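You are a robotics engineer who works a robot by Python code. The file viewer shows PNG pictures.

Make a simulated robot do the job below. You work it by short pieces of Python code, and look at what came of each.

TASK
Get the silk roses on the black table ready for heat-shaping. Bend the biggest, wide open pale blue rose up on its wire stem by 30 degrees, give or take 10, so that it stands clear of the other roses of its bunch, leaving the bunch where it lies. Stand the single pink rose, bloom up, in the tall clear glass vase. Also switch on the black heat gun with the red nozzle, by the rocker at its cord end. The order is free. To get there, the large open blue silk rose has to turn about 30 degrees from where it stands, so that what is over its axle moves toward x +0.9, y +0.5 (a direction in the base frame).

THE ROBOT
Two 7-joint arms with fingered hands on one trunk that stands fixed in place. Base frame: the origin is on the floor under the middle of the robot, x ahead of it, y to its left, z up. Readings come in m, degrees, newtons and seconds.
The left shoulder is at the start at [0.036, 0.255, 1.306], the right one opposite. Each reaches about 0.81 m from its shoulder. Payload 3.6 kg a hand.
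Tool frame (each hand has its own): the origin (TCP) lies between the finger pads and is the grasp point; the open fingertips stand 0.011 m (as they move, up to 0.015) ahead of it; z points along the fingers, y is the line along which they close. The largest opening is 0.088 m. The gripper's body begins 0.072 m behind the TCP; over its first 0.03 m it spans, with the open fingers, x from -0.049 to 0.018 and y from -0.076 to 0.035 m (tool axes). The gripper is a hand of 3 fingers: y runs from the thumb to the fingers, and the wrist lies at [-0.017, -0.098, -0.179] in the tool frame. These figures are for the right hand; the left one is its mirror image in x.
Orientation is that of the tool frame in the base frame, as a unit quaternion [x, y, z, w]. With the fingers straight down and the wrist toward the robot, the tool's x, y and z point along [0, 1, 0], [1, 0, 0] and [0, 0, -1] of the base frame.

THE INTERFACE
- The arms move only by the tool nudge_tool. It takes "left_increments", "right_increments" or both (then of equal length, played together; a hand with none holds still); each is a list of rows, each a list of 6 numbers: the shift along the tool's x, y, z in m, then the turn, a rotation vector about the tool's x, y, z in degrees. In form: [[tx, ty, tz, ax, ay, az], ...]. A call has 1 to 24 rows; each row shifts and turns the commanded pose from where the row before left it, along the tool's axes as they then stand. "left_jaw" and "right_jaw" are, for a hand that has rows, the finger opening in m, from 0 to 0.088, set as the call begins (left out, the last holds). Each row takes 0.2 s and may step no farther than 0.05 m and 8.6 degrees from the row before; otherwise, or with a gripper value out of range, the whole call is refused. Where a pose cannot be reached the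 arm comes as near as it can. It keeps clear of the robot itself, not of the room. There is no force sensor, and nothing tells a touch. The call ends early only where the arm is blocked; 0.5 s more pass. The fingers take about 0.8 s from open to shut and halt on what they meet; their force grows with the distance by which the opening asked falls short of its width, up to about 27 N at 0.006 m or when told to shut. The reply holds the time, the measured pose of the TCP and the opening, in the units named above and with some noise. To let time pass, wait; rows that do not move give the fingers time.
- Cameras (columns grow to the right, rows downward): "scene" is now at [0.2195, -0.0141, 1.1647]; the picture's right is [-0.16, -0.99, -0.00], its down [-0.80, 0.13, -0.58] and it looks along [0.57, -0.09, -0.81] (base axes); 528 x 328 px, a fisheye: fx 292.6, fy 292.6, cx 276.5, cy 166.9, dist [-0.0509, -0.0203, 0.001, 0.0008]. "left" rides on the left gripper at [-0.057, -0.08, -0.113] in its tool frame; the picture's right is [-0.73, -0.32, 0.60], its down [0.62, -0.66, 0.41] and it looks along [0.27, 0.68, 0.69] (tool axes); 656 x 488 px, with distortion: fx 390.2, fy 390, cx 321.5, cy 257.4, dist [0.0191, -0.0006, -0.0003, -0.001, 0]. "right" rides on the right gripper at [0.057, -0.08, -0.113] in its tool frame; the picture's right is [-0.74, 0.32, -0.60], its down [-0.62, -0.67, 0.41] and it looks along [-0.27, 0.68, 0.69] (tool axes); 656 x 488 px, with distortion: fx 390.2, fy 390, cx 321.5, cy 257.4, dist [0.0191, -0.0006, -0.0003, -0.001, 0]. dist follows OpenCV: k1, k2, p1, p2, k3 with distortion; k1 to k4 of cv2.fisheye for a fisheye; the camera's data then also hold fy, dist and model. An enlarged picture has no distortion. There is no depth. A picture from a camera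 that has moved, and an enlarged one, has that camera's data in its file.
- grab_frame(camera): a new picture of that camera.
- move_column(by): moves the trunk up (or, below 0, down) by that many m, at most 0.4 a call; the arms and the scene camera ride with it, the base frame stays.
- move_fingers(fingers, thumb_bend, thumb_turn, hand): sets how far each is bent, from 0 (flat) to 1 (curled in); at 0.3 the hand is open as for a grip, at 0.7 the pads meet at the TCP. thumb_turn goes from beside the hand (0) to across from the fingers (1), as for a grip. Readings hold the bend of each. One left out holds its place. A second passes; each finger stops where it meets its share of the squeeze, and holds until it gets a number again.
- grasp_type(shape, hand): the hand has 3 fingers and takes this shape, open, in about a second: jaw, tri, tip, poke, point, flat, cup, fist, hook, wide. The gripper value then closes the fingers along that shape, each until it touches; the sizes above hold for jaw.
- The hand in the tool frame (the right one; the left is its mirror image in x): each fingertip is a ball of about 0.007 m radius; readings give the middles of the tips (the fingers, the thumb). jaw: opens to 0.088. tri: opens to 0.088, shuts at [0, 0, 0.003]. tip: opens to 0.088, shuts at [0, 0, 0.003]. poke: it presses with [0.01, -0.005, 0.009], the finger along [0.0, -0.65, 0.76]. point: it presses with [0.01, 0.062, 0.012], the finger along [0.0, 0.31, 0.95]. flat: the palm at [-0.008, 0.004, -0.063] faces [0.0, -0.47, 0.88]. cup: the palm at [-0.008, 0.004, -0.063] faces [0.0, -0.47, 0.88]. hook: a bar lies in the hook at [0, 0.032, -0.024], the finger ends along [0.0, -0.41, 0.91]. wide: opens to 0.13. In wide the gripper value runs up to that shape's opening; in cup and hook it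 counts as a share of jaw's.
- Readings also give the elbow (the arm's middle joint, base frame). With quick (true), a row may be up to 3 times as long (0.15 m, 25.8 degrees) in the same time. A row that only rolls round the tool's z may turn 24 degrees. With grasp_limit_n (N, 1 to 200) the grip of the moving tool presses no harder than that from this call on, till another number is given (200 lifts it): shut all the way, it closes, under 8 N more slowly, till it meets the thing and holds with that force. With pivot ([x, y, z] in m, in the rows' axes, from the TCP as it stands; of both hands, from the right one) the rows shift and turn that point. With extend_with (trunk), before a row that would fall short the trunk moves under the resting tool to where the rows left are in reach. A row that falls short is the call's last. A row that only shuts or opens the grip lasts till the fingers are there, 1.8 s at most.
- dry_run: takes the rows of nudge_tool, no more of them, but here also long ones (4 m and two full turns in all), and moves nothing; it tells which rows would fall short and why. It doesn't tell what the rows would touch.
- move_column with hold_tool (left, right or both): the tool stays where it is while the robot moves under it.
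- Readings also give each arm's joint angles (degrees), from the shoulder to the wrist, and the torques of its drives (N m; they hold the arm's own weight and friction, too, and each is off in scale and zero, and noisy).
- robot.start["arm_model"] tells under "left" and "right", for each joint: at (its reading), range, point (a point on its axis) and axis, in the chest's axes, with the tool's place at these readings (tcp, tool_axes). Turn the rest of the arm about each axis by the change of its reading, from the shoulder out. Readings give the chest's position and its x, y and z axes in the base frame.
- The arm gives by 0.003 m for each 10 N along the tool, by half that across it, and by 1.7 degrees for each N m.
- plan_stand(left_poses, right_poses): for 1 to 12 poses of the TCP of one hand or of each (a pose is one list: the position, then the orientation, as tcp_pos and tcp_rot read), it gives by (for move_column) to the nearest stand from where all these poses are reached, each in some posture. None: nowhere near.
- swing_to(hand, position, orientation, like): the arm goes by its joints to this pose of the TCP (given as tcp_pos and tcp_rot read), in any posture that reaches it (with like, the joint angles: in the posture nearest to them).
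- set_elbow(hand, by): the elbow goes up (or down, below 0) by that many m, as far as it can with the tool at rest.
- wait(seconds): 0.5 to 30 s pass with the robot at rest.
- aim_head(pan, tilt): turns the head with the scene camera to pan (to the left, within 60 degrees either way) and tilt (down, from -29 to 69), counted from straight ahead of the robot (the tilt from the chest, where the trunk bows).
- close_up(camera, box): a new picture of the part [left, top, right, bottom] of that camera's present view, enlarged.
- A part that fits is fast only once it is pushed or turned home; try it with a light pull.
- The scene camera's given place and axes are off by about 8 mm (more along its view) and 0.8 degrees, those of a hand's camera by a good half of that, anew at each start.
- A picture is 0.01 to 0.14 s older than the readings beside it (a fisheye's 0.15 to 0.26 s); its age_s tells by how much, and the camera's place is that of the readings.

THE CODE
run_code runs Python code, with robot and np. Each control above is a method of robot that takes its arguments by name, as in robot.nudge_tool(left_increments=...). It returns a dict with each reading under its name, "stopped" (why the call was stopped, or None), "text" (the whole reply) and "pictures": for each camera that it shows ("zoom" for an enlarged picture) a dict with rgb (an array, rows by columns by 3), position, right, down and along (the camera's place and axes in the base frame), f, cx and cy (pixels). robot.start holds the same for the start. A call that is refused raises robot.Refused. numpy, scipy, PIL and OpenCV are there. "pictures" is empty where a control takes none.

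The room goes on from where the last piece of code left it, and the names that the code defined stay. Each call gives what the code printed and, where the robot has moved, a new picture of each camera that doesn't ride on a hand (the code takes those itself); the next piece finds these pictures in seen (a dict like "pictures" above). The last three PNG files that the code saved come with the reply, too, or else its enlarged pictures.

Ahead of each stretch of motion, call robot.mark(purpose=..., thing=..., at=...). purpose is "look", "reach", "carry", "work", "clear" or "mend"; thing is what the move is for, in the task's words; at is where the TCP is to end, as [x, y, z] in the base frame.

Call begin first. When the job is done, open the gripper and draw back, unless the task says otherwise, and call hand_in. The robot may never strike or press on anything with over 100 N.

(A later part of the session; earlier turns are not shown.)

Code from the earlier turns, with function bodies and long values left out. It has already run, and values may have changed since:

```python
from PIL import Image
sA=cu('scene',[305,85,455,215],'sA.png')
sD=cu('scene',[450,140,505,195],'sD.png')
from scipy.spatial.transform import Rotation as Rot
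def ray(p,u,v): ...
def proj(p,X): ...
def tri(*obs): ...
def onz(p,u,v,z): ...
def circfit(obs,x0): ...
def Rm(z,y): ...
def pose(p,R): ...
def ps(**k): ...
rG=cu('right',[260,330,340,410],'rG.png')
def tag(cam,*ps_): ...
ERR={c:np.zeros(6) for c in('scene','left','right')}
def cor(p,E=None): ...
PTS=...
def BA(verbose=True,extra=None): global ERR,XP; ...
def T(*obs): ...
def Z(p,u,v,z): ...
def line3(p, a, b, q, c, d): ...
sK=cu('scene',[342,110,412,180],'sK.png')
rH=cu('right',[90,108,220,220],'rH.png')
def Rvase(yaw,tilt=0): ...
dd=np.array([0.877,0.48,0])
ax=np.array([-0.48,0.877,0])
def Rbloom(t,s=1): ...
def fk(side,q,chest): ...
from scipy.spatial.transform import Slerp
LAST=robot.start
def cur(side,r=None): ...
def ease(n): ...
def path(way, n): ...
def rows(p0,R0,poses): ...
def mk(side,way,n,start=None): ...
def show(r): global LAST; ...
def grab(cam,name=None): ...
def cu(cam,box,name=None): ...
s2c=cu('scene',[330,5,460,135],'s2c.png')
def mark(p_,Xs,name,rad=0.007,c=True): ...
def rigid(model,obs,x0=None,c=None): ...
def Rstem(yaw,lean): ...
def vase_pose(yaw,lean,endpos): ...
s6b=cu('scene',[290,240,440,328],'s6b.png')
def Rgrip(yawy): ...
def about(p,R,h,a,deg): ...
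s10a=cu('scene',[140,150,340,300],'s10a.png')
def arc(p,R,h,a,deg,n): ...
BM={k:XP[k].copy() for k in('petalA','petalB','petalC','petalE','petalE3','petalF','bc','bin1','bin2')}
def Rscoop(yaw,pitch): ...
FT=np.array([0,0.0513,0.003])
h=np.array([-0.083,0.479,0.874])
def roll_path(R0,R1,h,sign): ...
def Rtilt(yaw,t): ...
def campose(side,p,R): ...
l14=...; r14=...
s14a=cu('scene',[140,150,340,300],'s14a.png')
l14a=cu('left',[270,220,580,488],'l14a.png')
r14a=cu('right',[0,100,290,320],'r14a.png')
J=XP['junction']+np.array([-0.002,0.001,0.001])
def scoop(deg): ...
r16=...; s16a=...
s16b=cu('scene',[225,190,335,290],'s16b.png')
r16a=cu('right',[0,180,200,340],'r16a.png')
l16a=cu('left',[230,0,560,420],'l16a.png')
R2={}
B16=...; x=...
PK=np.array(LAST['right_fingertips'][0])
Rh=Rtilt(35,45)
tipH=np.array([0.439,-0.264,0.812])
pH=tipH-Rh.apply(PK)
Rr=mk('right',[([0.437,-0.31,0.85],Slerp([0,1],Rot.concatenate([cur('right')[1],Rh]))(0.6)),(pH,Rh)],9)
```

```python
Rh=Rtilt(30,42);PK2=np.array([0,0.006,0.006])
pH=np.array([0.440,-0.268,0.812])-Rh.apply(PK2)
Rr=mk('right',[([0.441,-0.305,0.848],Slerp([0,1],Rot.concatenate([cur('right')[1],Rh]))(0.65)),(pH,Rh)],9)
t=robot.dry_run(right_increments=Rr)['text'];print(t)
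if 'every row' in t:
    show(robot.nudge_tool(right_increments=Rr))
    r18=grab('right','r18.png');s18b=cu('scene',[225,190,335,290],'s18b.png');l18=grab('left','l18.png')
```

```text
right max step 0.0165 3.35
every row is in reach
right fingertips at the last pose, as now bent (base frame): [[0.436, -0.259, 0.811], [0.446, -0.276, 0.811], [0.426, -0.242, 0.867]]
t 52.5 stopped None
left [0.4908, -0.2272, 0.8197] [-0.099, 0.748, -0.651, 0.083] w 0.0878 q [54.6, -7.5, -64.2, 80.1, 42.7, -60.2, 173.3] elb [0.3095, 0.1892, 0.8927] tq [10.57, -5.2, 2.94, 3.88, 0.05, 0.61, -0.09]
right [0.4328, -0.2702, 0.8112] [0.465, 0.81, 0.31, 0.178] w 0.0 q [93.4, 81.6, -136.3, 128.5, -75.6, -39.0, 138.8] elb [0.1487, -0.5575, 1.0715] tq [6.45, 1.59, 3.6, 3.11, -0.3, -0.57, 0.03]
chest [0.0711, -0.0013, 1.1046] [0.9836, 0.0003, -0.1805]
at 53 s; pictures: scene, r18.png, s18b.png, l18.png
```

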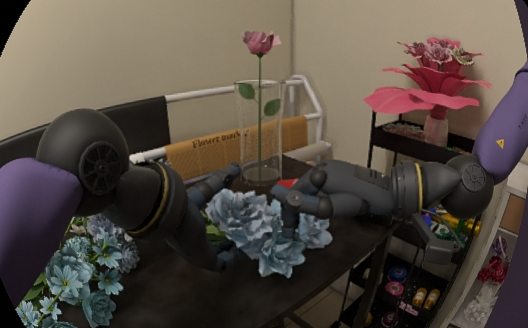

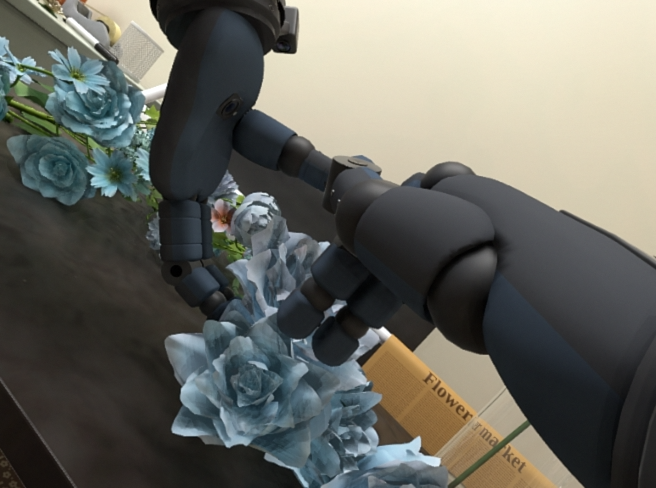

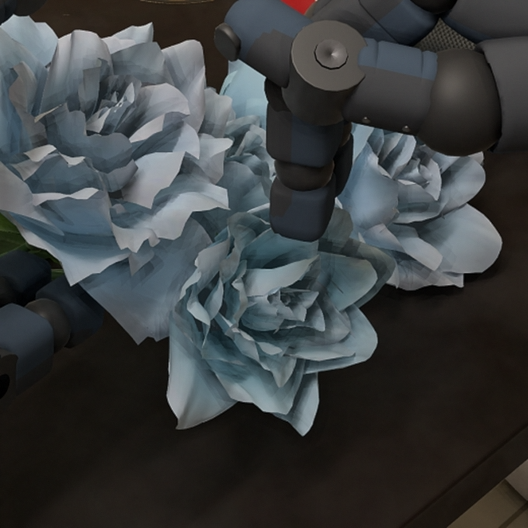

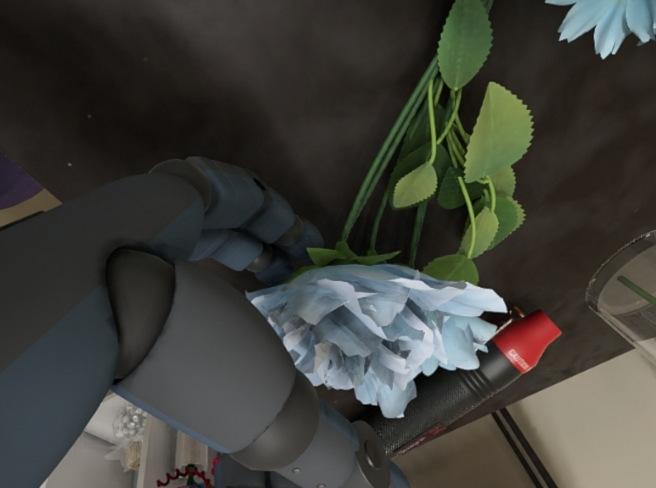

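```python
r18a=cu('right',[150,290,390,470],'r18a.png');s18a=cu('scene',[140,150,340,300])
M2={k:R2[k] for k in('t1','t2','t3','t4','t5')};M2['top']=np.array([0.441,-0.268,0.789])
x,F2=rigid(M2,[('t1',s14a,331,423),('t2',s14a,392,415),('t3',s14a,428,374),('t4',s14a,442,323),('t5',s14a,403,281),('t5',r14a,195,390),('t4',r14,42,342)])
print(x[:3],np.degrees(x[3:]))
for k in F2: print(k,M2[k],F2[k])
Image.fromarray(s18b['rgb']).save('s18b.png')
```

```text
res mrad [4.5 1.1 4.  0.7 1.4 4.2 3.3]
[-0.0069  0.0084 -0.0227] [-9.6536 -9.6643 -1.0921]
t1 [ 0.4358 -0.2246  0.7563] [ 0.4323 -0.2187  0.7263]
t2 [ 0.4241 -0.2577  0.7406] [ 0.4222 -0.2539  0.7145]
t3 [ 0.4199 -0.2809  0.7589] [ 0.4142 -0.2736  0.7354]
t4 [ 0.4341 -0.304   0.7657] [ 0.4264 -0.2954  0.7483]
t5 [ 0.4548 -0.2928  0.7926] [ 0.4427 -0.2799  0.776 ]
top [ 0.441 -0.268  0.789] [ 0.4305 -0.256   0.7661]
at 53 s; pictures: r18a.png, s18b.png
```

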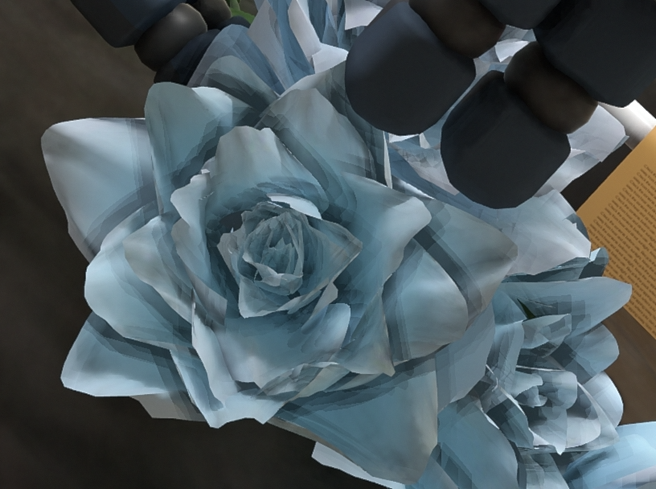

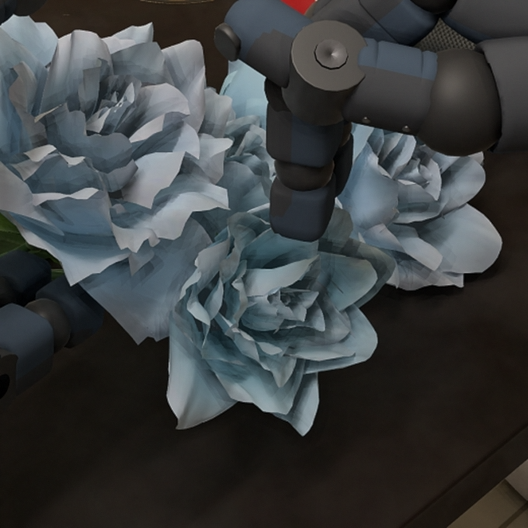

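```python
p,R=cur('right');tip=p+R.apply(PK2);print(tip)
w1=np.array([0.441,-0.268,0.799])-Rh.apply(PK2);w2=np.array([0.436,-0.259,0.777])-Rh.apply(PK2)
robot.mark(purpose='work',thing='bunch of blue roses: hold it down',at=w2.tolist())
show(robot.nudge_tool(right_increments=mk('right',[(w1,Rh),(w2,Rh)],8)))
print(LAST['right_fingertips'],LAST['right_bend'],LAST['left_fingertips'])
r19=grab('right','r19.png');s19a=cu('scene',[140,150,340,300],'s19a.png');l19=grab('left','l19.png')
```

```text
[ 0.4401 -0.2659  0.8107]
right max step 0.0058 0.13
t 54.6 stopped None
left [0.4908, -0.2271, 0.8194] [-0.099, 0.748, -0.651, 0.083] w 0.0878 q [54.4, -7.5, -64.3, 79.5, 42.8, -59.7, 172.9] elb [0.3082, 0.1875, 0.8915] tq [10.42, -5.6, 2.97, 3.72, 0.09, 0.59, -0.06]
right [0.4295, -0.2634, 0.7777] [0.466, 0.809, 0.31, 0.178] w 0.0 q [74.3, 77.1, -122.1, 123.5, -78.5, -42.8, 139.1] elb [0.1691, -0.5542, 1.0501] tq [6.6, 3.8, 3.19, 3.11, -0.31, -0.51, 0.05]
chest [0.0706, -0.0025, 1.106] [0.9841, 0.0003, -0.1775]
[[0.0098, -0.0004, 0.0038], [-0.0096, 0.0002, 0.0028], [0.0274, 0.0437, -0.0365]] [0.73, 0.91, 0.25] [[-0.0101, 0.0511, 0.0038], [0.0097, 0.0515, 0.0025], [-0.0004, -0.0505, 0.0009]]
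at 55 s; pictures: scene, r19.png, s19a.png, l19.png
```

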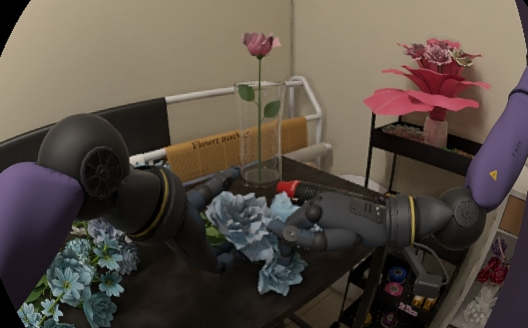

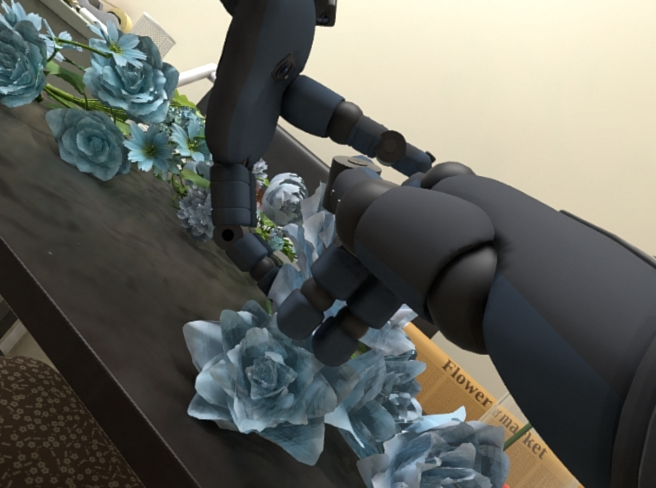

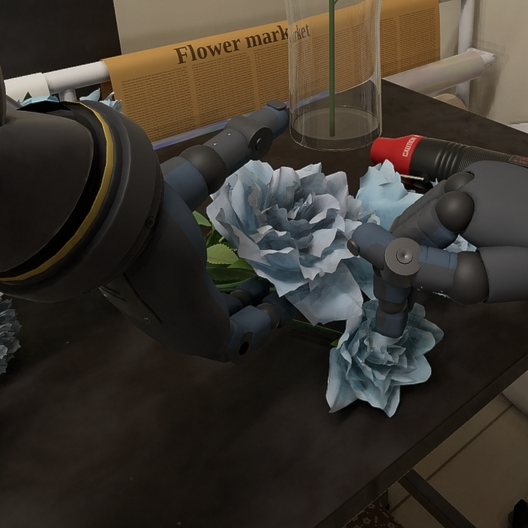

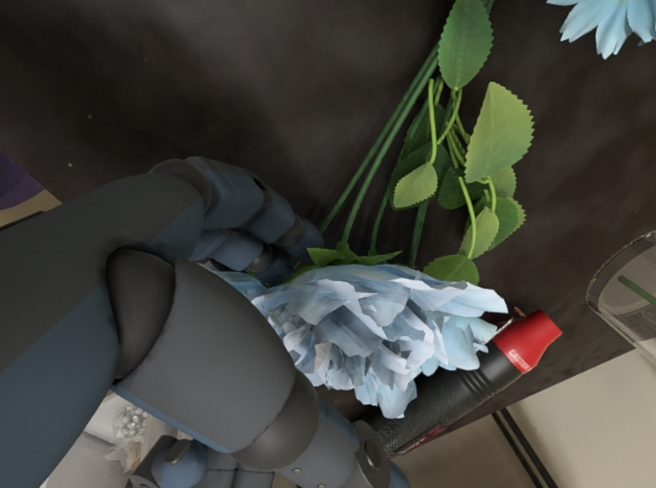

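```python
pl_,Rl_=cur('left');ft=pl_+Rl_.apply(FT)
xa=Rl_.apply([1,0,0])
pP2,RP2=about(pl_,Rl_,ft,xa,-11)
print('z',RP2.apply([0,0,1]),'thumb',pP2+RP2.apply([0,-0.008,0.003]))
# rough final pose for a reach test
Qr=Rot.from_rotvec(np.radians([-9.65,-9.66,-1.1]));cM=np.mean(list(M2.values()),0);tM=np.array([-0.0069,0.0084,-0.0227])
def goal(p,R,f,deg):
    Q=Rot.from_rotvec(Qr.as_rotvec()*f);p1=Q.apply(p-cM)+cM+tM*f
    return about(p1,Q*R,J,ax,deg)
PP=[about(pl_,Rl_,ft,xa,-11*t) for t in ease(4)]
test=[goal(pP2,RP2,min(1,t*2),34*t) for t in (0.25,0.5,0.75,1)]
for p,R in test: print(p,R.apply([0,0,1]),p+R.apply(FT))
print(robot.dry_run(left_increments=rows(pl_,Rl_,PP+test))['text'])
```

```text
z [ 0.2408 -0.9145 -0.325 ] thumb [ 0.4947 -0.2417  0.8243]
[ 0.4978 -0.2219  0.8307] [ 0.228  -0.955  -0.1898] [ 0.4918 -0.2164  0.78  ]
[ 0.5025 -0.2071  0.8421] [ 0.2378 -0.97   -0.0512] [ 0.4941 -0.2096  0.7915]
[ 0.5187 -0.1983  0.8608] [ 0.2336 -0.9722 -0.0127] [ 0.5038 -0.2043  0.812 ]
[ 0.537  -0.1882  0.8766] [ 0.2345 -0.9718  0.0262] [ 0.516  -0.1976  0.8307]
every row is in reach
left fingertips at the last pose, as now bent (base frame): [[0.524, -0.196, 0.827], [0.507, -0.199, 0.836], [0.558, -0.183, 0.923]]
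at 55 s; pictures: scene
```

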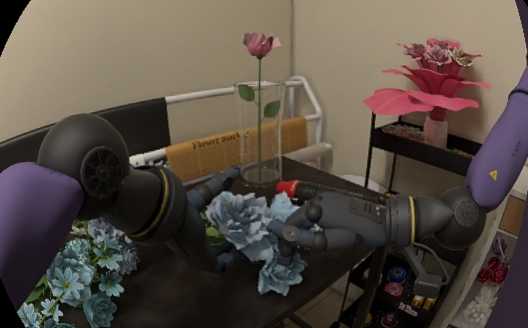

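```python
robot.mark(purpose='mend',thing='big pale blue rose: pinch it so that the bunch stays down',at=pP2.tolist())
show(robot.nudge_tool(left_increments=rows(pl_,Rl_,PP),grasp_limit_n=10))
show(robot.move_fingers(thumb_bend=0.85,hand='left'));print(LAST['left_fingertips'],LAST['left_bend'])
r20=grab('right','r20.png');s20a=cu('scene',[140,150,340,300],'s20a.png');l20=grab('left','l20.png')
```

```text
t 55.9 stopped None
left [0.493, -0.2358, 0.8186] [-0.108, 0.806, -0.578, 0.074] w 0.0878 q [58.6, -14.4, -62.9, 71.7, 42.1, -71.0, 173.1] elb [0.3159, 0.1528, 0.9199] tq [10.51, -5.94, 2.87, 3.46, 0.0, 0.57, -0.12]
right [0.4297, -0.2635, 0.7772] [0.465, 0.809, 0.31, 0.179] w 0.0 q [74.3, 77.1, -122.2, 123.4, -78.5, -42.8, 139.2] elb [0.1691, -0.5542, 1.0501] tq [6.18, 4.13, 3.39, 3.24, -0.36, -0.55, 0.03]
chest [0.0708, -0.0026, 1.106] [0.9841, 0.0003, -0.1777]
t 57.2 stopped None
left [0.4936, -0.2371, 0.8188] [-0.107, 0.806, -0.578, 0.074] w 0.0531 q [58.6, -14.4, -62.9, 71.5, 42.1, -70.9, 173.0] elb [0.3159, 0.1528, 0.9199] tq [10.71, -5.03, 2.35, 3.48, -0.11, 0.34, 0.0]
right [0.4296, -0.2637, 0.7773] [0.466, 0.809, 0.31, 0.179] w 0.0 q [74.3, 77.1, -122.2, 123.4, -78.5, -42.8, 139.2] elb [0.1691, -0.5542, 1.0501] tq [6.05, 3.22, 3.44, 2.93, -0.4, -0.59, 0.08]
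chest [0.0706, -0.0026, 1.106] [0.9841, 0.0003, -0.1775]
[[-0.0101, 0.0533, 0.0033], [0.0098, 0.0533, 0.0027], [-0.0046, -0.0145, 0.0044]] [0.29, 0.44, 0.98]
at 57 s; pictures: scene, r20.png, s20a.png, l20.png
```

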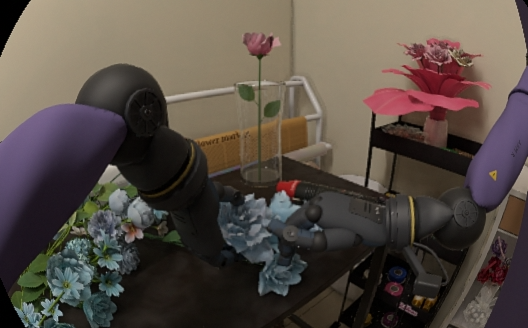

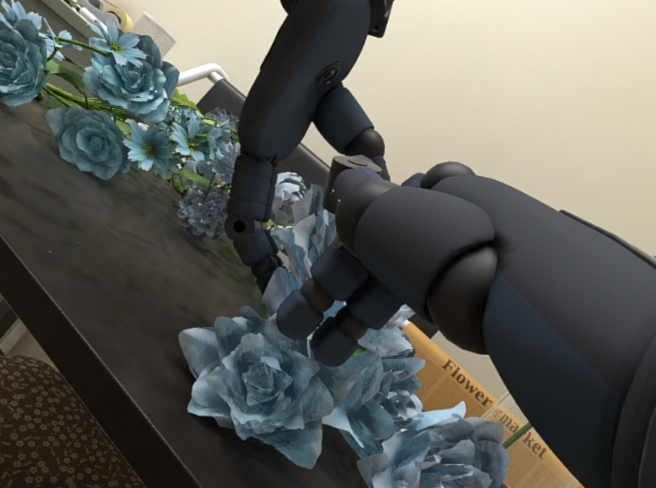

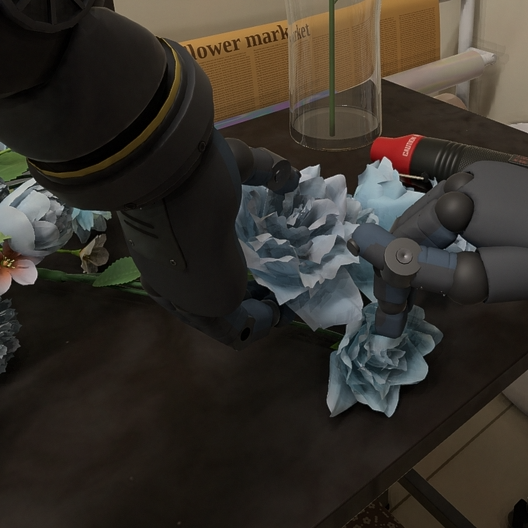

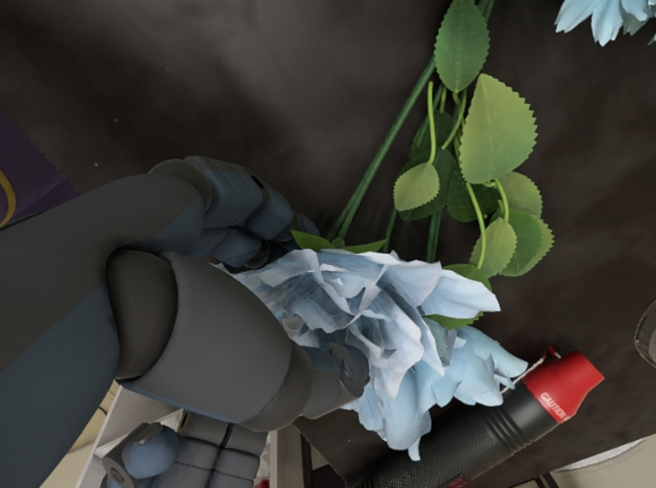

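```python
s20b=cu('scene',[225,180,335,280],'s20b.png');l20a=cu('left',[240,40,560,360],'l20a.png');s20c=cu('scene',[140,205,220,275],'s20c.png')
```

```text
at 57 s; pictures: s20b.png, l20a.png, s20c.png
```

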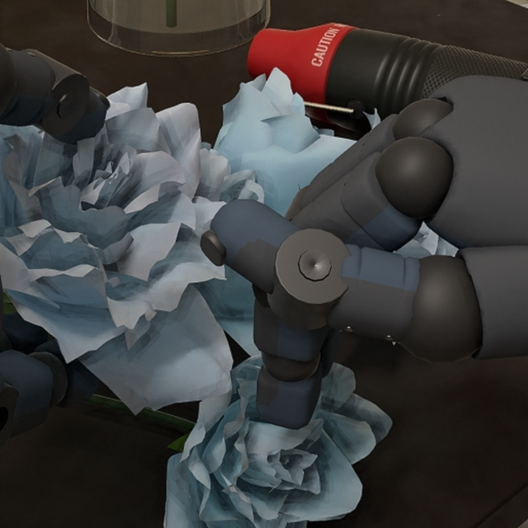

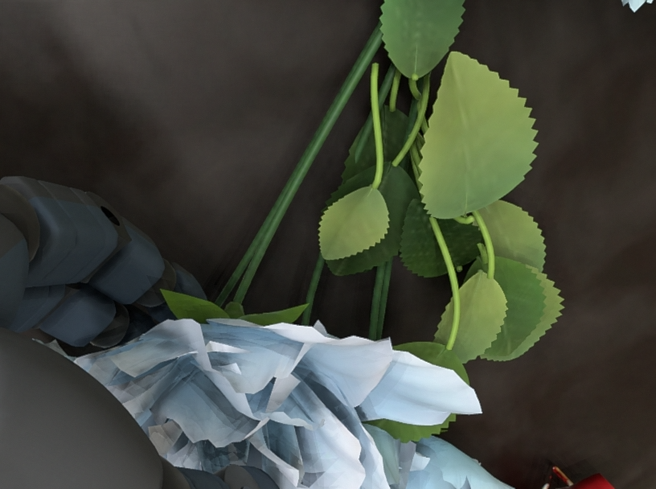

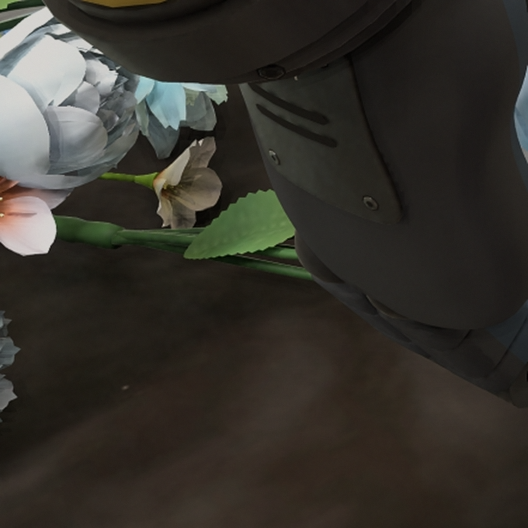

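```python
PTS['peach'].append((l14,630,97));PTS['wire1']+=[(l14a,588,261),(s20b,303,104),(s6b,90,197),(l20a,553,467)];PTS['speck1'].append((s20c,125,388))
BA(False);print(ERR)
for n in('peach','wire1','speck1'): print(n,XP[n],[round(float(np.linalg.norm(proj(cor(p),XP[n])[0]-[u,v])),1) for p,u,v in PTS[n]])
print('r5',T((sA,343,163),(s6b,58,163),(s2c,486,157)),T((sA,343,163),(s2c,502,157),(s6b,72,166)))
BASE={k:XP[k].copy() for k in('junction','leaftip','sleaftip','stalkroot','leafstalk')}
BM={k:XP[k].copy() for k in('petalA','petalB','petalC','petalE','petalE3','petalF','bc','bin1','bin2')}
BM['dark']=T((s2c,262,416),(sK,180,507),(rH,160,424),(s10a,311,371))[0]
xb,Bs=rigid(BASE,[('junction',s20c,122,235),('sleaftip',s20c,184,257),('leaftip',l20a,452,52),('stalkroot',l20a,375,65),('leafstalk',l20a,375,186)])
print('base',xb[:3],np.degrees(xb[3:]));print(Bs,BASE)
x,B20=rigid(BM,[('petalF',s20b,68,362),('dark',s20b,136,413),('petalC',s20b,193,104),('petalB',l20a,481,412),('petalA',l20a,390,339),('petalB',s20b,146,84)])
print('bloom',x[:3],np.degrees(x[3:]));print(B20)
x,B14=rigid(BM,[('petalA',s14a,197,213),('petalB',s14a,241,178),('petalC',s14a,318,190),('petalF',s14a,276,371),('petalE3',s14a,231,335),('dark',s14a,311,379),('petalB',r14a,488,187),('petalC',r14a,466,286),('petalA',r14a,385,93),('petalF',r14a,44,187),('petalB',l14a,577,335)])
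print('bloom14',x[:3],np.degrees(x[3:]))
```

```text
{'scene': array([ 0.0042,  0.0045, -0.0018, -0.0019,  0.003 ,  0.0012]), 'left': array([-0.0007, -0.0009,  0.0036,  0.0037,  0.0032, -0.0047]), 'right': array([-0.0001,  0.0022, -0.0095, -0.0004, -0.0009, -0.0062])}
peach [ 0.5863 -0.1221  0.7876] [1.1, 0.8, 0.8, 0.4, 0.7]
wire1 [ 0.6062 -0.4221  0.7218] [1.6, 14.5, 3.8, 22.2, 15.8, 4.8]
speck1 [ 0.5889 -0.1426  0.7189] [1.2, 0.7, 1.3, 1.5, 1.2, 1.8, 0.5]
r5 (array([ 0.5542, -0.3566,  0.7929]), [0.0026, 0.0011, 0.0035]) (array([ 0.5472, -0.3562,  0.7958]), [0.0072, 0.0043, 0.0031])
res mrad [3.8 1.8 1.1 3.  1.8]
base [ 0.0014 -0.0038  0.0079] [11.1884  8.3361  0.4335]
{'junction': array([ 0.6304, -0.1572,  0.7361]), 'leaftip': array([ 0.591 , -0.1924,  0.7683]), 'sleaftip': array([ 0.6042, -0.1668,  0.7377]), 'stalkroot': array([ 0.5794, -0.1936,  0.7418]), 'leafstalk': array([ 0.5642, -0.2205,  0.7569])} {'junction': array([ 0.6309, -0.1561,  0.7283]), 'leaftip': array([ 0.5866, -0.1846,  0.7606]), 'sleaftip': array([ 0.6046, -0.1653,  0.7279]), 'stalkroot': array([ 0.5789, -0.1909,  0.7335]), 'leafstalk': array([ 0.5611, -0.2145,  0.7511])}
res mrad [ 0.5  9.8  6.4  8.  39.4 72.8]
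bloom [ 0.0152 -0.0219  0.0089] [ 9.3704 14.7251 -8.0197]
{'petalA': array([ 0.5484, -0.2344,  0.8129]), 'petalB': array([ 0.5586, -0.2739,  0.8043]), 'petalC': array([ 0.5242, -0.301 ,  0.8002]), 'petalE': array([ 0.5197, -0.212 ,  0.8085]), 'petalE3': array([ 0.4876, -0.2067,  0.799 ]), 'petalF': array([ 0.4646, -0.2139,  0.7833]), 'bc': array([ 0.4876, -0.2429,  0.8028]), 'bin1': array([ 0.4946, -0.2268,  0.8103]), 'bin2': array([ 0.4858, -0.2161,  0.8072]), 'dark': array([ 0.4585, -0.2328,  0.7578])}
res mrad [ 1.2  3.7  0.9  2.7  2.5  2.5  3.   3.5  2.5 13.2  5.4]
bloom14 [-0.0041  0.0008 -0.0014] [ 1.1822 -1.0717 -0.218 ]
at 57 s; pictures: none, as the robot has not moved
```

```python
PTS['wire1']=PTS['wire1'][:2];BA(False);print(ERR)
BASE={k:XP[k].copy() for k in('junction','leaftip','sleaftip','stalkroot','leafstalk')}
BM={k:XP[k].copy() for k in('petalA','petalB','petalC','petalE','petalE3','petalF','bc','bin1','bin2')}
BM['dark']=T((s2c,262,416),(sK,180,507),(rH,160,424),(s10a,311,371))[0]
xb,Bs=rigid(BASE,[('junction',s20c,122,235),('sleaftip',s20c,184,257),('leaftip',l20a,452,52),('stalkroot',l20a,375,65),('leafstalk',l20a,375,186)])
print('base',xb[:3],np.degrees(xb[3:]),Bs['junction']-BASE['junction'])
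x,B20=rigid(BM,[('petalF',s20b,68,362),('dark',s20b,136,413),('petalC',s20b,146,84),('petalB',l20a,481,412),('petalA',l20a,390,339)])
print('bloom',x[:3],np.degrees(x[3:]));print(B20)
cB=np.mean(list(BM.values()),0);cS=np.mean(list(BASE.values()),0)
Qb=Rot.from_rotvec(xb[3:]);print('bloom if unbent',Qb.apply(cB-cS)+cS+xb[:3],'is',cB+x[:3])
print('J by bloom',Rot.from_rotvec(x[3:]).apply(BASE['junction']-cB)+cB+x[:3],Bs['junction'])
```

```text
{'scene': array([ 0.005 ,  0.0047, -0.001 , -0.0017,  0.0036,  0.0012]), 'left': array([-0.    , -0.0015,  0.0055,  0.0033,  0.0053, -0.0054]), 'right': array([ 0.0004,  0.0026, -0.0081, -0.001 , -0.0012, -0.0063])}
res mrad [4.1 2.4 1.2 3.6 2.7]
base [ 0.002  -0.0037  0.0072] [10.5957  7.7054  0.0544] [ 0.0004 -0.0014  0.0072]
res mrad [2.6 1.  3.7 1.7 1.2]
bloom [ 0.0102 -0.0131  0.018 ] [ 8.9085 11.1887 -1.5011]
{'petalA': array([ 0.5422, -0.222 ,  0.8245]), 'petalB': array([ 0.5571, -0.2601,  0.8167]), 'petalC': array([ 0.5262, -0.2907,  0.8103]), 'petalE': array([ 0.5116, -0.2028,  0.8179]), 'petalE3': array([ 0.4799, -0.2009,  0.8063]), 'petalF': array([ 0.459 , -0.2105,  0.789 ]), 'bc': array([ 0.4835, -0.2369,  0.8101]), 'bin1': array([ 0.4882, -0.2202,  0.8181]), 'bin2': array([ 0.4788, -0.2107,  0.8138]), 'dark': array([ 0.4566, -0.2299,  0.7632])}
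bloom if unbent [ 0.4973 -0.229   0.803 ] is [ 0.4983 -0.2285  0.807 ]
J by bloom [ 0.6293 -0.163   0.7282] [ 0.6316 -0.1587  0.7347]
at 57 s; pictures: none, as the robot has not moved
```

```python
J0=BASE['junction'].copy()
def H(R,t): M=np.eye(4);M[:3,:3]=R.as_matrix();M[:3,3]=t;return M
def Hab(rv,c,t=np.zeros(3)): Q=Rot.from_rotvec(rv);return H(Q,c-Q.apply(c)+t)
tJ=Bs['junction']-J0
def Tbloom(f,deg): return Hab(xb[3:]*(1-f),J0,tJ*(1-f)+f*np.array([0,0,-0.002]))@Hab(ax*np.radians(deg),J0)
plg,Rlg=cur('left');Hg=np.linalg.inv(Tbloom(0,2))@H(Rlg,plg)
def handat(f,deg): M=Tbloom(f,deg)@Hg;return M[:3,3],Rot.from_matrix(M[:3,:3])
PP=[handat(t,2+15*t) for t in ease(9)]
prr,Rrr=cur('right');PRr=[(prr+t*np.array([-0.002,0.006,0.002]),Rrr) for t in ease(9)]
t=robot.dry_run(left_increments=rows(plg,Rlg,PP+[handat(1,25),handat(1,34)]),right_increments=rows(prr,Rrr,PRr+PRr[-1:]*2))['text'];print(t)
if 'every row' in t:
    robot.mark(purpose='work',thing='big pale blue rose',at=handat(1,31)[0].tolist())
    show(robot.nudge_tool(left_increments=rows(plg,Rlg,PP),right_increments=rows(prr,Rrr,PRr)));print(LAST['left_fingertips'],LAST['left_bend'],PP[-1][0],PP[-1][1].as_quat())
    r21=grab('right','r21.png');s21a=cu('scene',[140,150,340,300],'s21a.png');l21=grab('left','l21.png')
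```

```text
every row is in reach
left fingertips at the last pose, as now bent (base frame): [[0.525, -0.195, 0.823], [0.507, -0.199, 0.832], [0.548, -0.189, 0.886]]
right fingertips at the last pose, as now bent (base frame): [[0.425, -0.249, 0.776], [0.435, -0.266, 0.776], [0.421, -0.231, 0.835]]
t 59.7 stopped None
left [0.5041, -0.2071, 0.8443] [-0.155, 0.711, -0.685, 0.025] w 0.0516 q [57.6, -3.0, -62.6, 80.2, 57.5, -56.6, 172.5] elb [0.3237, 0.2115, 0.9047] tq [9.98, -3.23, 3.2, 3.35, 0.26, 0.41, -0.02]
right [0.4256, -0.2588, 0.7802] [0.466, 0.809, 0.31, 0.179] w 0.0 q [74.2, 77.0, -122.1, 124.7, -77.1, -43.1, 137.2] elb [0.1638, -0.5512, 1.0469] tq [5.48, 3.29, 3.26, 2.74, -0.48, -0.64, 0.12]
chest [0.0708, -0.0022, 1.1055] [0.984, 0.0002, -0.1781]
[[-0.0105, 0.0561, 0.0013], [0.0097, 0.0563, 0.0011], [-0.0011, -0.0091, 0.0024]] [0.26, 0.68, 1.0] [ 0.5047 -0.2082  0.8424] [-0.1557  0.7083 -0.688   0.0268]
at 60 s; pictures: scene, r21.png, s21a.png, l21.png
```

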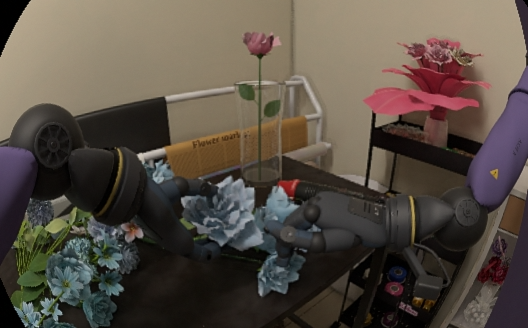

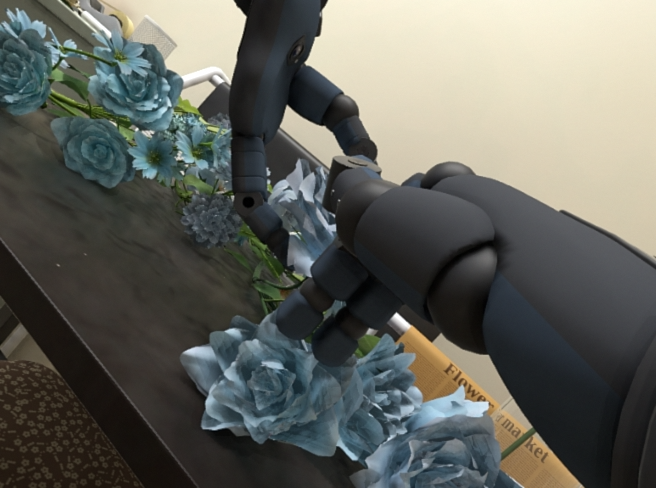

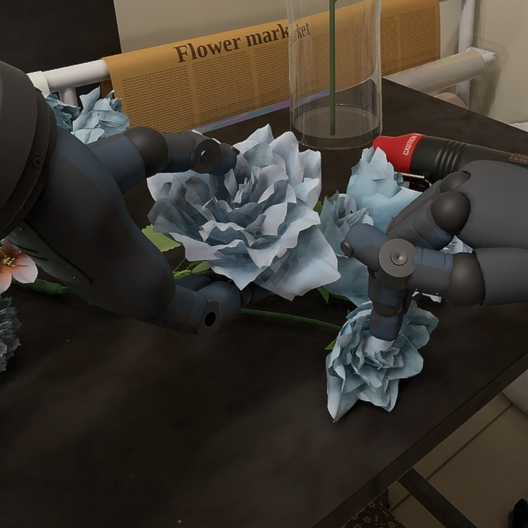

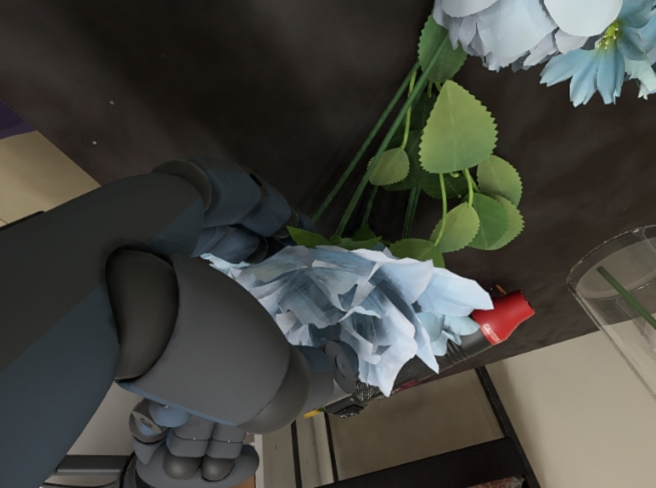

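```python
s21b=cu('scene',[175,170,295,275],'s21b.png');l21a=cu('left',[240,0,560,340],'l21a.png')
Mh=H(*cur('left')[::-1])@np.linalg.inv(Hg)
pred={k:(Mh@np.append(X,1))[:3] for k,X in BM.items()}
for k in pred: print(k,proj(cor(s21b),pred[k])[0].round(),proj(cor(l21a),pred[k])[0].round())
for k in BASE: print(k,proj(cor(l21a),BASE[k])[0].round())
```

```text
petalA [ 38. 103.] [391. 376.]
petalB [126.  45.] [484. 443.]
petalC [259.  32.] [398. 541.]
petalE [ 39. 189.] [218. 357.]
petalE3 [108. 264.] [ 93. 386.]
petalF [205. 317.] [ 57. 409.]
bc [203. 167.] [182. 485.]
bin1 [134. 176.] [165. 456.]
bin2 [130. 221.] [110. 434.]
dark [297. 339.] [ 98. 407.]
junction [ 500. -102.]
leaftip [401. 115.]
sleaftip [411. -19.]
stalkroot [352. 107.]
leafstalk [333. 213.]
at 60 s; pictures: s21b.png, l21a.png
```

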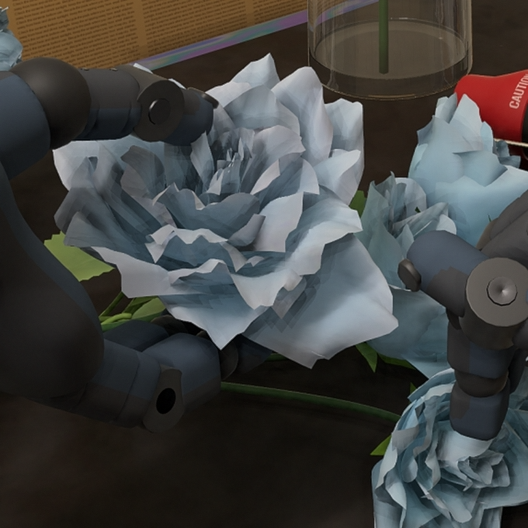

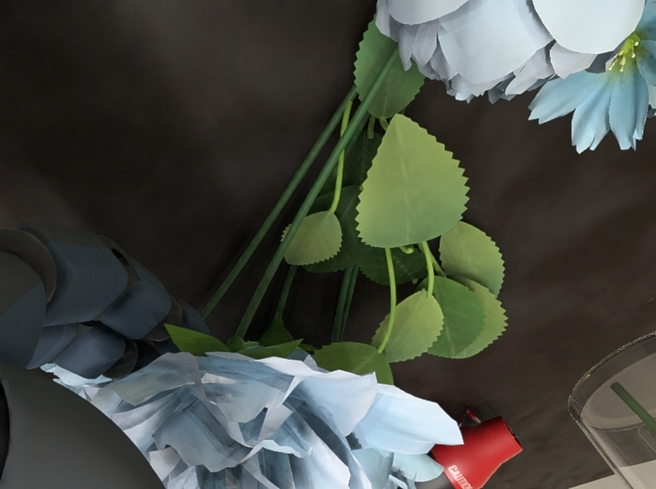

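```python
def hingefit(obs):
    x,Bn=rigid(BM,obs,np.array([0.02,0.01,0.04,*(ax*0.3)]))
    rv=x[3:];ang=np.degrees(np.linalg.norm(rv));print('rotvec',np.degrees(rv),'angle',ang,'about ax',np.degrees(rv)@ax,'shift',x[:3])
    print('J by bloom',Rot.from_rotvec(rv).apply(J0-cB)+cB+x[:3],J0)
    e=lambda v:np.degrees(np.arctan2(v[2],-v@dd));print('elevation change',e(cB+x[:3]-J0)-e(cB-J0),'radius',np.linalg.norm(cB+x[:3]-J0),np.linalg.norm(cB-J0))
    return x,Bn
x,B21=hingefit([('petalF',s21b,221,348),('dark',s21b,311,368),('petalC',s21b,271,54),('petalB',l21a,463,443),('petalA',l21a,376,372)])
```

```text
res mrad [0.5 1.9 9.4 1.3 1. ]
rotvec [-7.9571 11.3775 -2.0331] angle 14.031936590860598 about ax 13.797428765961914 shift [0.0192 0.0086 0.0329]
J by bloom [ 0.6365 -0.1646  0.7262] [ 0.6312 -0.1573  0.7274]
elevation change 13.646056395937329 radius 0.16345058202261514 0.1662533889992964
at 60 s; pictures: none, as the robot has not moved
```

```python
p1,R1=cur('left')
PP=[about(p1+np.array([0,0,-0.001])*t,R1,J0,ax,17.5*t) for t in ease(9)]
t=robot.dry_run(left_increments=rows(p1,R1,PP))['text'];print(t)
if 'every row' in t:
    robot.mark(purpose='work',thing='big pale blue rose',at=PP[-1][0].tolist())
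    show(robot.nudge_tool(left_increments=rows(p1,R1,PP)));print(LAST['left_fingertips'],LAST['left_bend'],PP[-1][0],PP[-1][1].as_quat())
    r22=grab('right','r22.png');s22a=cu('scene',[140,150,340,300],'s22a.png');l22a=cu('left',[240,0,560,340],'l22a.png')
    Mh=Hab(ax*np.radians(31),J0);pred={k:(Mh@np.append(X,1))[:3] for k,X in BM.items()}
    for k in pred: print(k,proj(cor(s22a),pred[k])[0].round(),proj(cor(l22a),pred[k])[0].round())
    for k in BASE: print(k,proj(cor(l22a),BASE[k])[0].round(),proj(cor(s22a),BASE[k])[0].round())
```

```text
every row is in reach
left fingertips at the last pose, as now bent (base frame): [[0.524, -0.195, 0.821], [0.507, -0.199, 0.83], [0.545, -0.188, 0.884]]
t 61.7 stopped None
left [0.5394, -0.1884, 0.8753] [0.245, -0.656, 0.71, 0.08] w 0.0517 q [63.4, -1.2, -58.7, 71.0, 83.1, -56.7, 165.7] elb [0.3467, 0.2222, 0.9289] tq [11.81, -2.35, 3.22, 2.28, 0.23, 0.35, 0.05]
right [0.4269, -0.2582, 0.7801] [0.465, 0.81, 0.31, 0.179] w 0.0 q [74.1, 76.9, -122.1, 124.5, -77.3, -43.2, 137.4] elb [0.1638, -0.5512, 1.0469] tq [6.02, 3.71, 3.57, 2.98, -0.4, -0.48, 0.05]
chest [0.0707, -0.0022, 1.1058] [0.9841, 0.0002, -0.1778]
[[-0.0105, 0.0561, 0.0013], [0.0097, 0.0563, 0.0011], [-0.0011, -0.0091, 0.0024]] [0.26, 0.68, 1.0] [ 0.5401 -0.1874  0.8786] [-0.2465  0.6562 -0.7085 -0.0815]
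petalA [ 88. 114.] [370. 385.]
petalB [140.  84.] [462. 447.]
petalC [209.  60.] [380. 534.]
petalE [ 86. 150.] [206. 362.]
petalE3 [122. 175.] [ 91. 383.]
petalF [180. 193.] [ 58. 401.]
bc [172. 119.] [174. 477.]
bin1 [132. 128.] [157. 452.]
bin2 [130. 149.] [106. 430.]
dark [243. 205.] [100. 397.]
junction [ 504. -101.] [ 64. 286.]
leaftip [367. 113.] [128. 257.]
sleaftip [408. -29.] [ 93. 300.]
stalkroot [341.  83.] [149. 295.]
leafstalk [309. 181.] [194. 269.]
at 62 s; pictures: scene, r22.png, s22a.png, l22a.png
```

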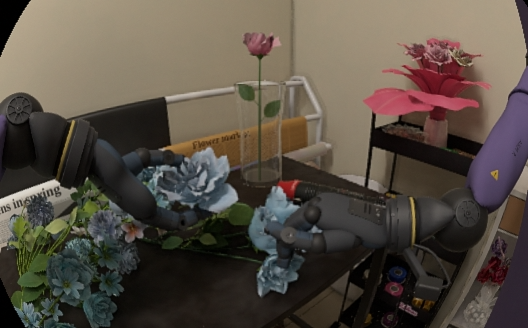

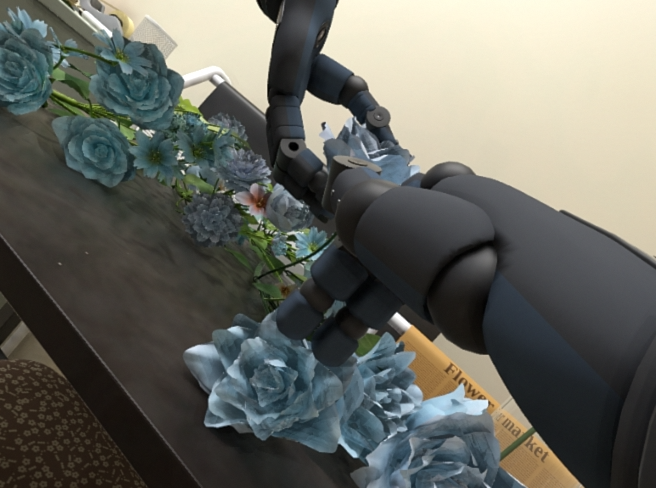

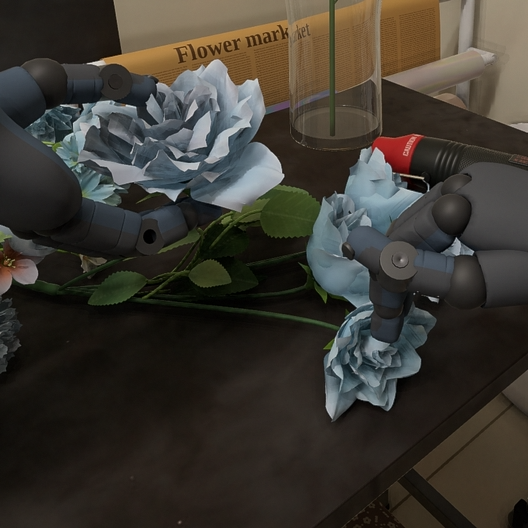

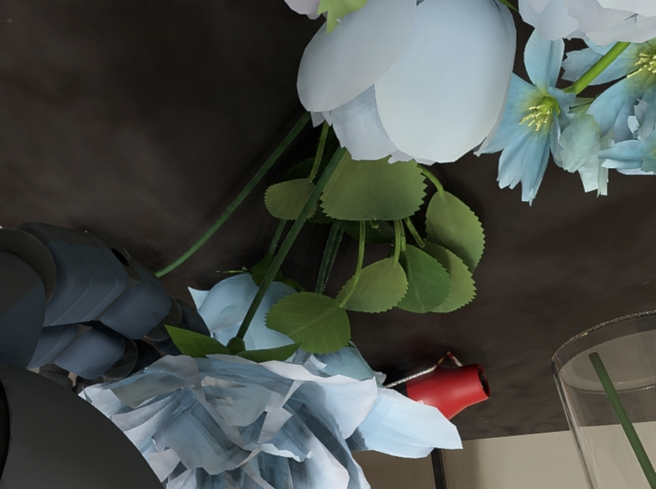

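```python
robot.mark(purpose='clear',thing='big pale blue rose',at=[0.45,-0.03,0.95])
show(robot.move_fingers(thumb_bend=0.25,hand='left'));print(LAST['left_fingertips'],LAST['left_bend'])
s23a=cu('scene',[140,150,340,300],'s23a.png');l23=grab('left','l23.png')
print(XP['I'],XP['O'])
for nme,a,b in (('c1',(238,238),(393,178)),('c2',(262,226),(447,195)),('c3',(281,289),(381,293))):
    print(nme,T((sD,*a),(rG,*b)))
```

```text
t 63.0 stopped None
left [0.5396, -0.1884, 0.8748] [0.247, -0.654, 0.71, 0.081] w 0.0877 q [63.3, -1.2, -58.6, 71.0, 83.1, -56.6, 165.8] elb [0.3453, 0.2193, 0.9291] tq [12.19, -2.91, 3.5, 3.38, 0.4, 0.51, -0.07]
right [0.427, -0.2582, 0.7801] [0.465, 0.81, 0.31, 0.179] w 0.0 q [74.1, 76.9, -122.1, 124.6, -77.3, -43.2, 137.4] elb [0.1638, -0.5512, 1.0469] tq [5.97, 3.7, 3.31, 2.98, -0.37, -0.55, 0.07]
chest [0.0711, -0.0023, 1.1057] [0.984, 0.0002, -0.1781]
[[-0.0105, 0.0561, 0.0013], [0.0097, 0.0563, 0.0011], [0.0048, -0.0452, 0.001]] [0.26, 0.35, 1.0]
[ 0.4289 -0.4895  0.769 ] [ 0.4178 -0.4935  0.7663]
c1 (array([ 0.4303, -0.4813,  0.7702]), [0.0001, 0.0001])
c2 (array([ 0.4336, -0.4924,  0.7709]), [0.0001, 0.0001])
c3 (array([ 0.4135, -0.4913,  0.7626]), [0.0009, 0.0009])
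at 63 s; pictures: scene, s23a.png, l23.png
```

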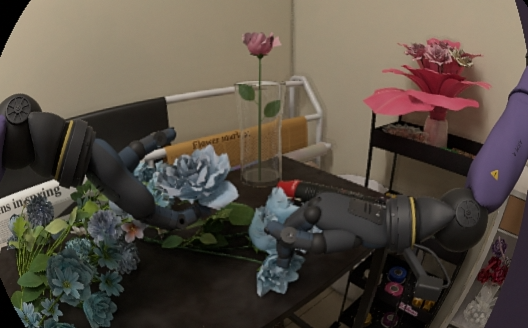

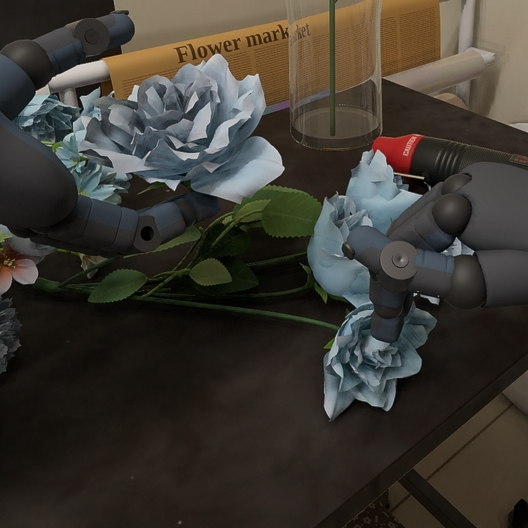

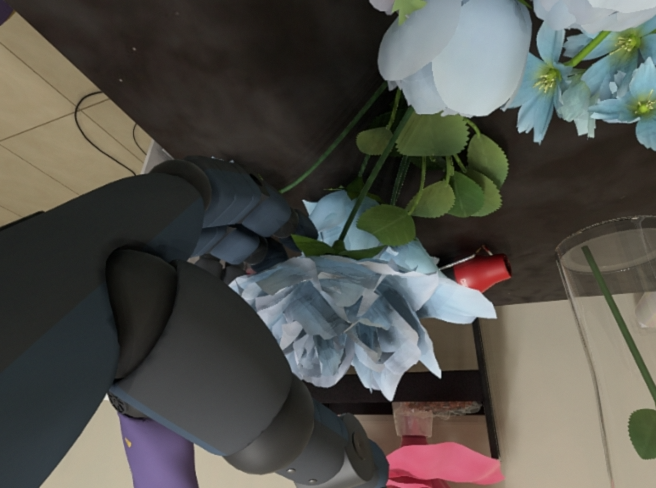

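```python
pl_,Rl_=cur('left');prr,Rrr=cur('right')
RLe=Rscoop(-62,12)*Rot.from_rotvec(h/np.linalg.norm(h)*np.radians(25))
S=Slerp([0,1],Rot.concatenate([Rl_,RLe]))
wayL=[(pl_,Rl_),(pl_+Rl_.apply([0,0.007,-0.008]),Rl_),(pl_+Rl_.apply([0,0.007,-0.065]),S(0.03)),(np.array([0.47,-0.01,0.945]),RLe)]
PL=path(wayL,15)
IT=np.array([0.01,-0.0004,0.0038]);Rk=Rtilt(3,40)
RK=np.array([0.4295,-0.4885,0.7695]);pK=RK+[0,0,0.007+0.016]-Rk.apply(IT)
S2=Slerp([0,1],Rot.concatenate([Rrr,Rk]))
PR=[(prr,Rrr)]*7+path([(prr,Rrr),(prr+[-0.006,-0.012,0.035],S2(0.05)),(np.array([0.422,-0.40,0.828]),S2(0.65)),(pK,Rk)],13)
PL+=[PL[-1]]*(len(PR)-len(PL))
for p,R in PL[:15:2]: print(p+R.apply([0,0.056,0.001]),p+R.apply([0,0.062,-0.04]))
Lr,Rr=rows(pl_,Rl_,PL),rows(prr,Rrr,PR)
for a in(np.array(Lr),np.array(Rr)): print(np.linalg.norm(a[:,:3],axis=1).max(),np.linalg.norm(a[:,3:],axis=1).max())
t=robot.dry_run(left_increments=Lr,right_increments=Rr)['text'];print(t)
```

```text
[ 0.5102 -0.1897  0.8186] [ 0.4975 -0.1507  0.8124]
[ 0.5012 -0.1521  0.8171] [ 0.4887 -0.1131  0.811 ]
[ 0.4946 -0.1116  0.8159] [ 0.4828 -0.0721  0.8111]
[ 0.4902 -0.0706  0.8211] [ 0.4795 -0.0306  0.8186]
[ 0.4868 -0.0341  0.8355] [0.4769 0.0062 0.8357]
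[ 0.4848 -0.0085  0.8566] [0.4752 0.0317 0.8593]
[0.4839 0.0043 0.8785] [0.4744 0.0444 0.8832]
[0.4837 0.0082 0.8939] [0.4742 0.0481 0.8997]
0.022807054414807123 5.221771540896282
0.03198263311529549 3.476221893960312
every row is in reach
left fingertips at the last pose, as now bent (base frame): [[0.494, 0.01, 0.898], [0.476, 0.006, 0.891], [0.456, -0.028, 0.986]]
right fingertips at the last pose, as now bent (base frame): [[0.429, -0.489, 0.791], [0.43, -0.509, 0.791], [0.436, -0.472, 0.85]]
at 63 s; pictures: scene
```

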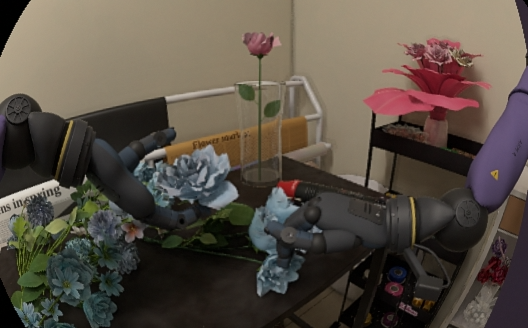

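```python
wayL=[(pl_,Rl_),(pl_+Rl_.apply([0,0.007,-0.008]),Rl_),(pl_+Rl_.apply([0,0.006,-0.06]),S(0.03)),(np.array([0.495,-0.085,0.905]),S(0.4)),(np.array([0.465,-0.02,0.95]),RLe)]
PL=path(wayL,15);PL+=[PL[-1]]*(len(PR)-len(PL));Lr=rows(pl_,Rl_,PL)
for p,R in PL[:15:2]: print(p+R.apply([0,0.056,0.001]),p+R.apply([0,0.062,-0.04]))
t=robot.dry_run(left_increments=Lr,right_increments=Rr)['text'];print(t)
if 'every row' in t:
    robot.mark(purpose='reach',thing='rocker of the black heat gun',at=pK.tolist())
    show(robot.nudge_tool(left_increments=Lr,right_increments=Rr));print(LAST['right_fingertips'])
    r24=grab('right','r24.png');s24a=cu('scene',[140,130,340,300],'s24a.png');l24=grab('left','l24.png')
```

```text
[ 0.5102 -0.1898  0.8186] [ 0.4976 -0.1508  0.8124]
[ 0.5022 -0.1525  0.818 ] [ 0.4897 -0.1134  0.8119]
[ 0.4943 -0.1173  0.8224] [ 0.4826 -0.0778  0.8178]
[ 0.4867 -0.0891  0.8454] [ 0.476  -0.0492  0.8431]
[ 0.4823 -0.0596  0.8631] [ 0.4725 -0.0194  0.8633]
[ 0.4798 -0.0334  0.879 ] [0.4702 0.0069 0.8817]
[ 0.4788 -0.0134  0.8915] [0.4693 0.0267 0.8961]
[ 0.4787 -0.0018  0.8989] [0.4692 0.0381 0.9047]
every row is in reach
left fingertips at the last pose, as now bent (base frame): [[0.489, 0.0, 0.903], [0.47, -0.003, 0.896], [0.45, -0.037, 0.991]]
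right fingertips at the last pose, as now bent (base frame): [[0.429, -0.489, 0.791], [0.43, -0.509, 0.791], [0.436, -0.472, 0.85]]
t 67.5 stopped None
left [0.4658, -0.0192, 0.9521] [0.019, 0.8, -0.571, 0.184] w 0.0969 q [53.3, 15.3, -44.4, 126.7, 44.7, -97.3, 167.5] elb [0.311, 0.3171, 0.8962] tq [9.43, 0.04, 2.79, 2.12, -0.13, 0.52, -0.09]
right [0.4267, -0.4979, 0.7943] [0.649, 0.679, 0.25, 0.236] w 0.0 q [73.7, 98.0, -118.2, 111.4, -81.6, -41.8, 161.1] elb [0.0661, -0.5691, 1.0994] tq [2.59, 4.88, 3.78, 1.35, -0.14, -0.83, 0.03]
chest [0.0706, -0.0022, 1.1055] [0.9841, 0.0002, -0.1778]
[[0.0105, 0.0001, 0.0039], [-0.0094, -0.0002, 0.0037], [0.0274, 0.0437, -0.0365]]
at 67 s; pictures: scene, r24.png, s24a.png, l24.png
```

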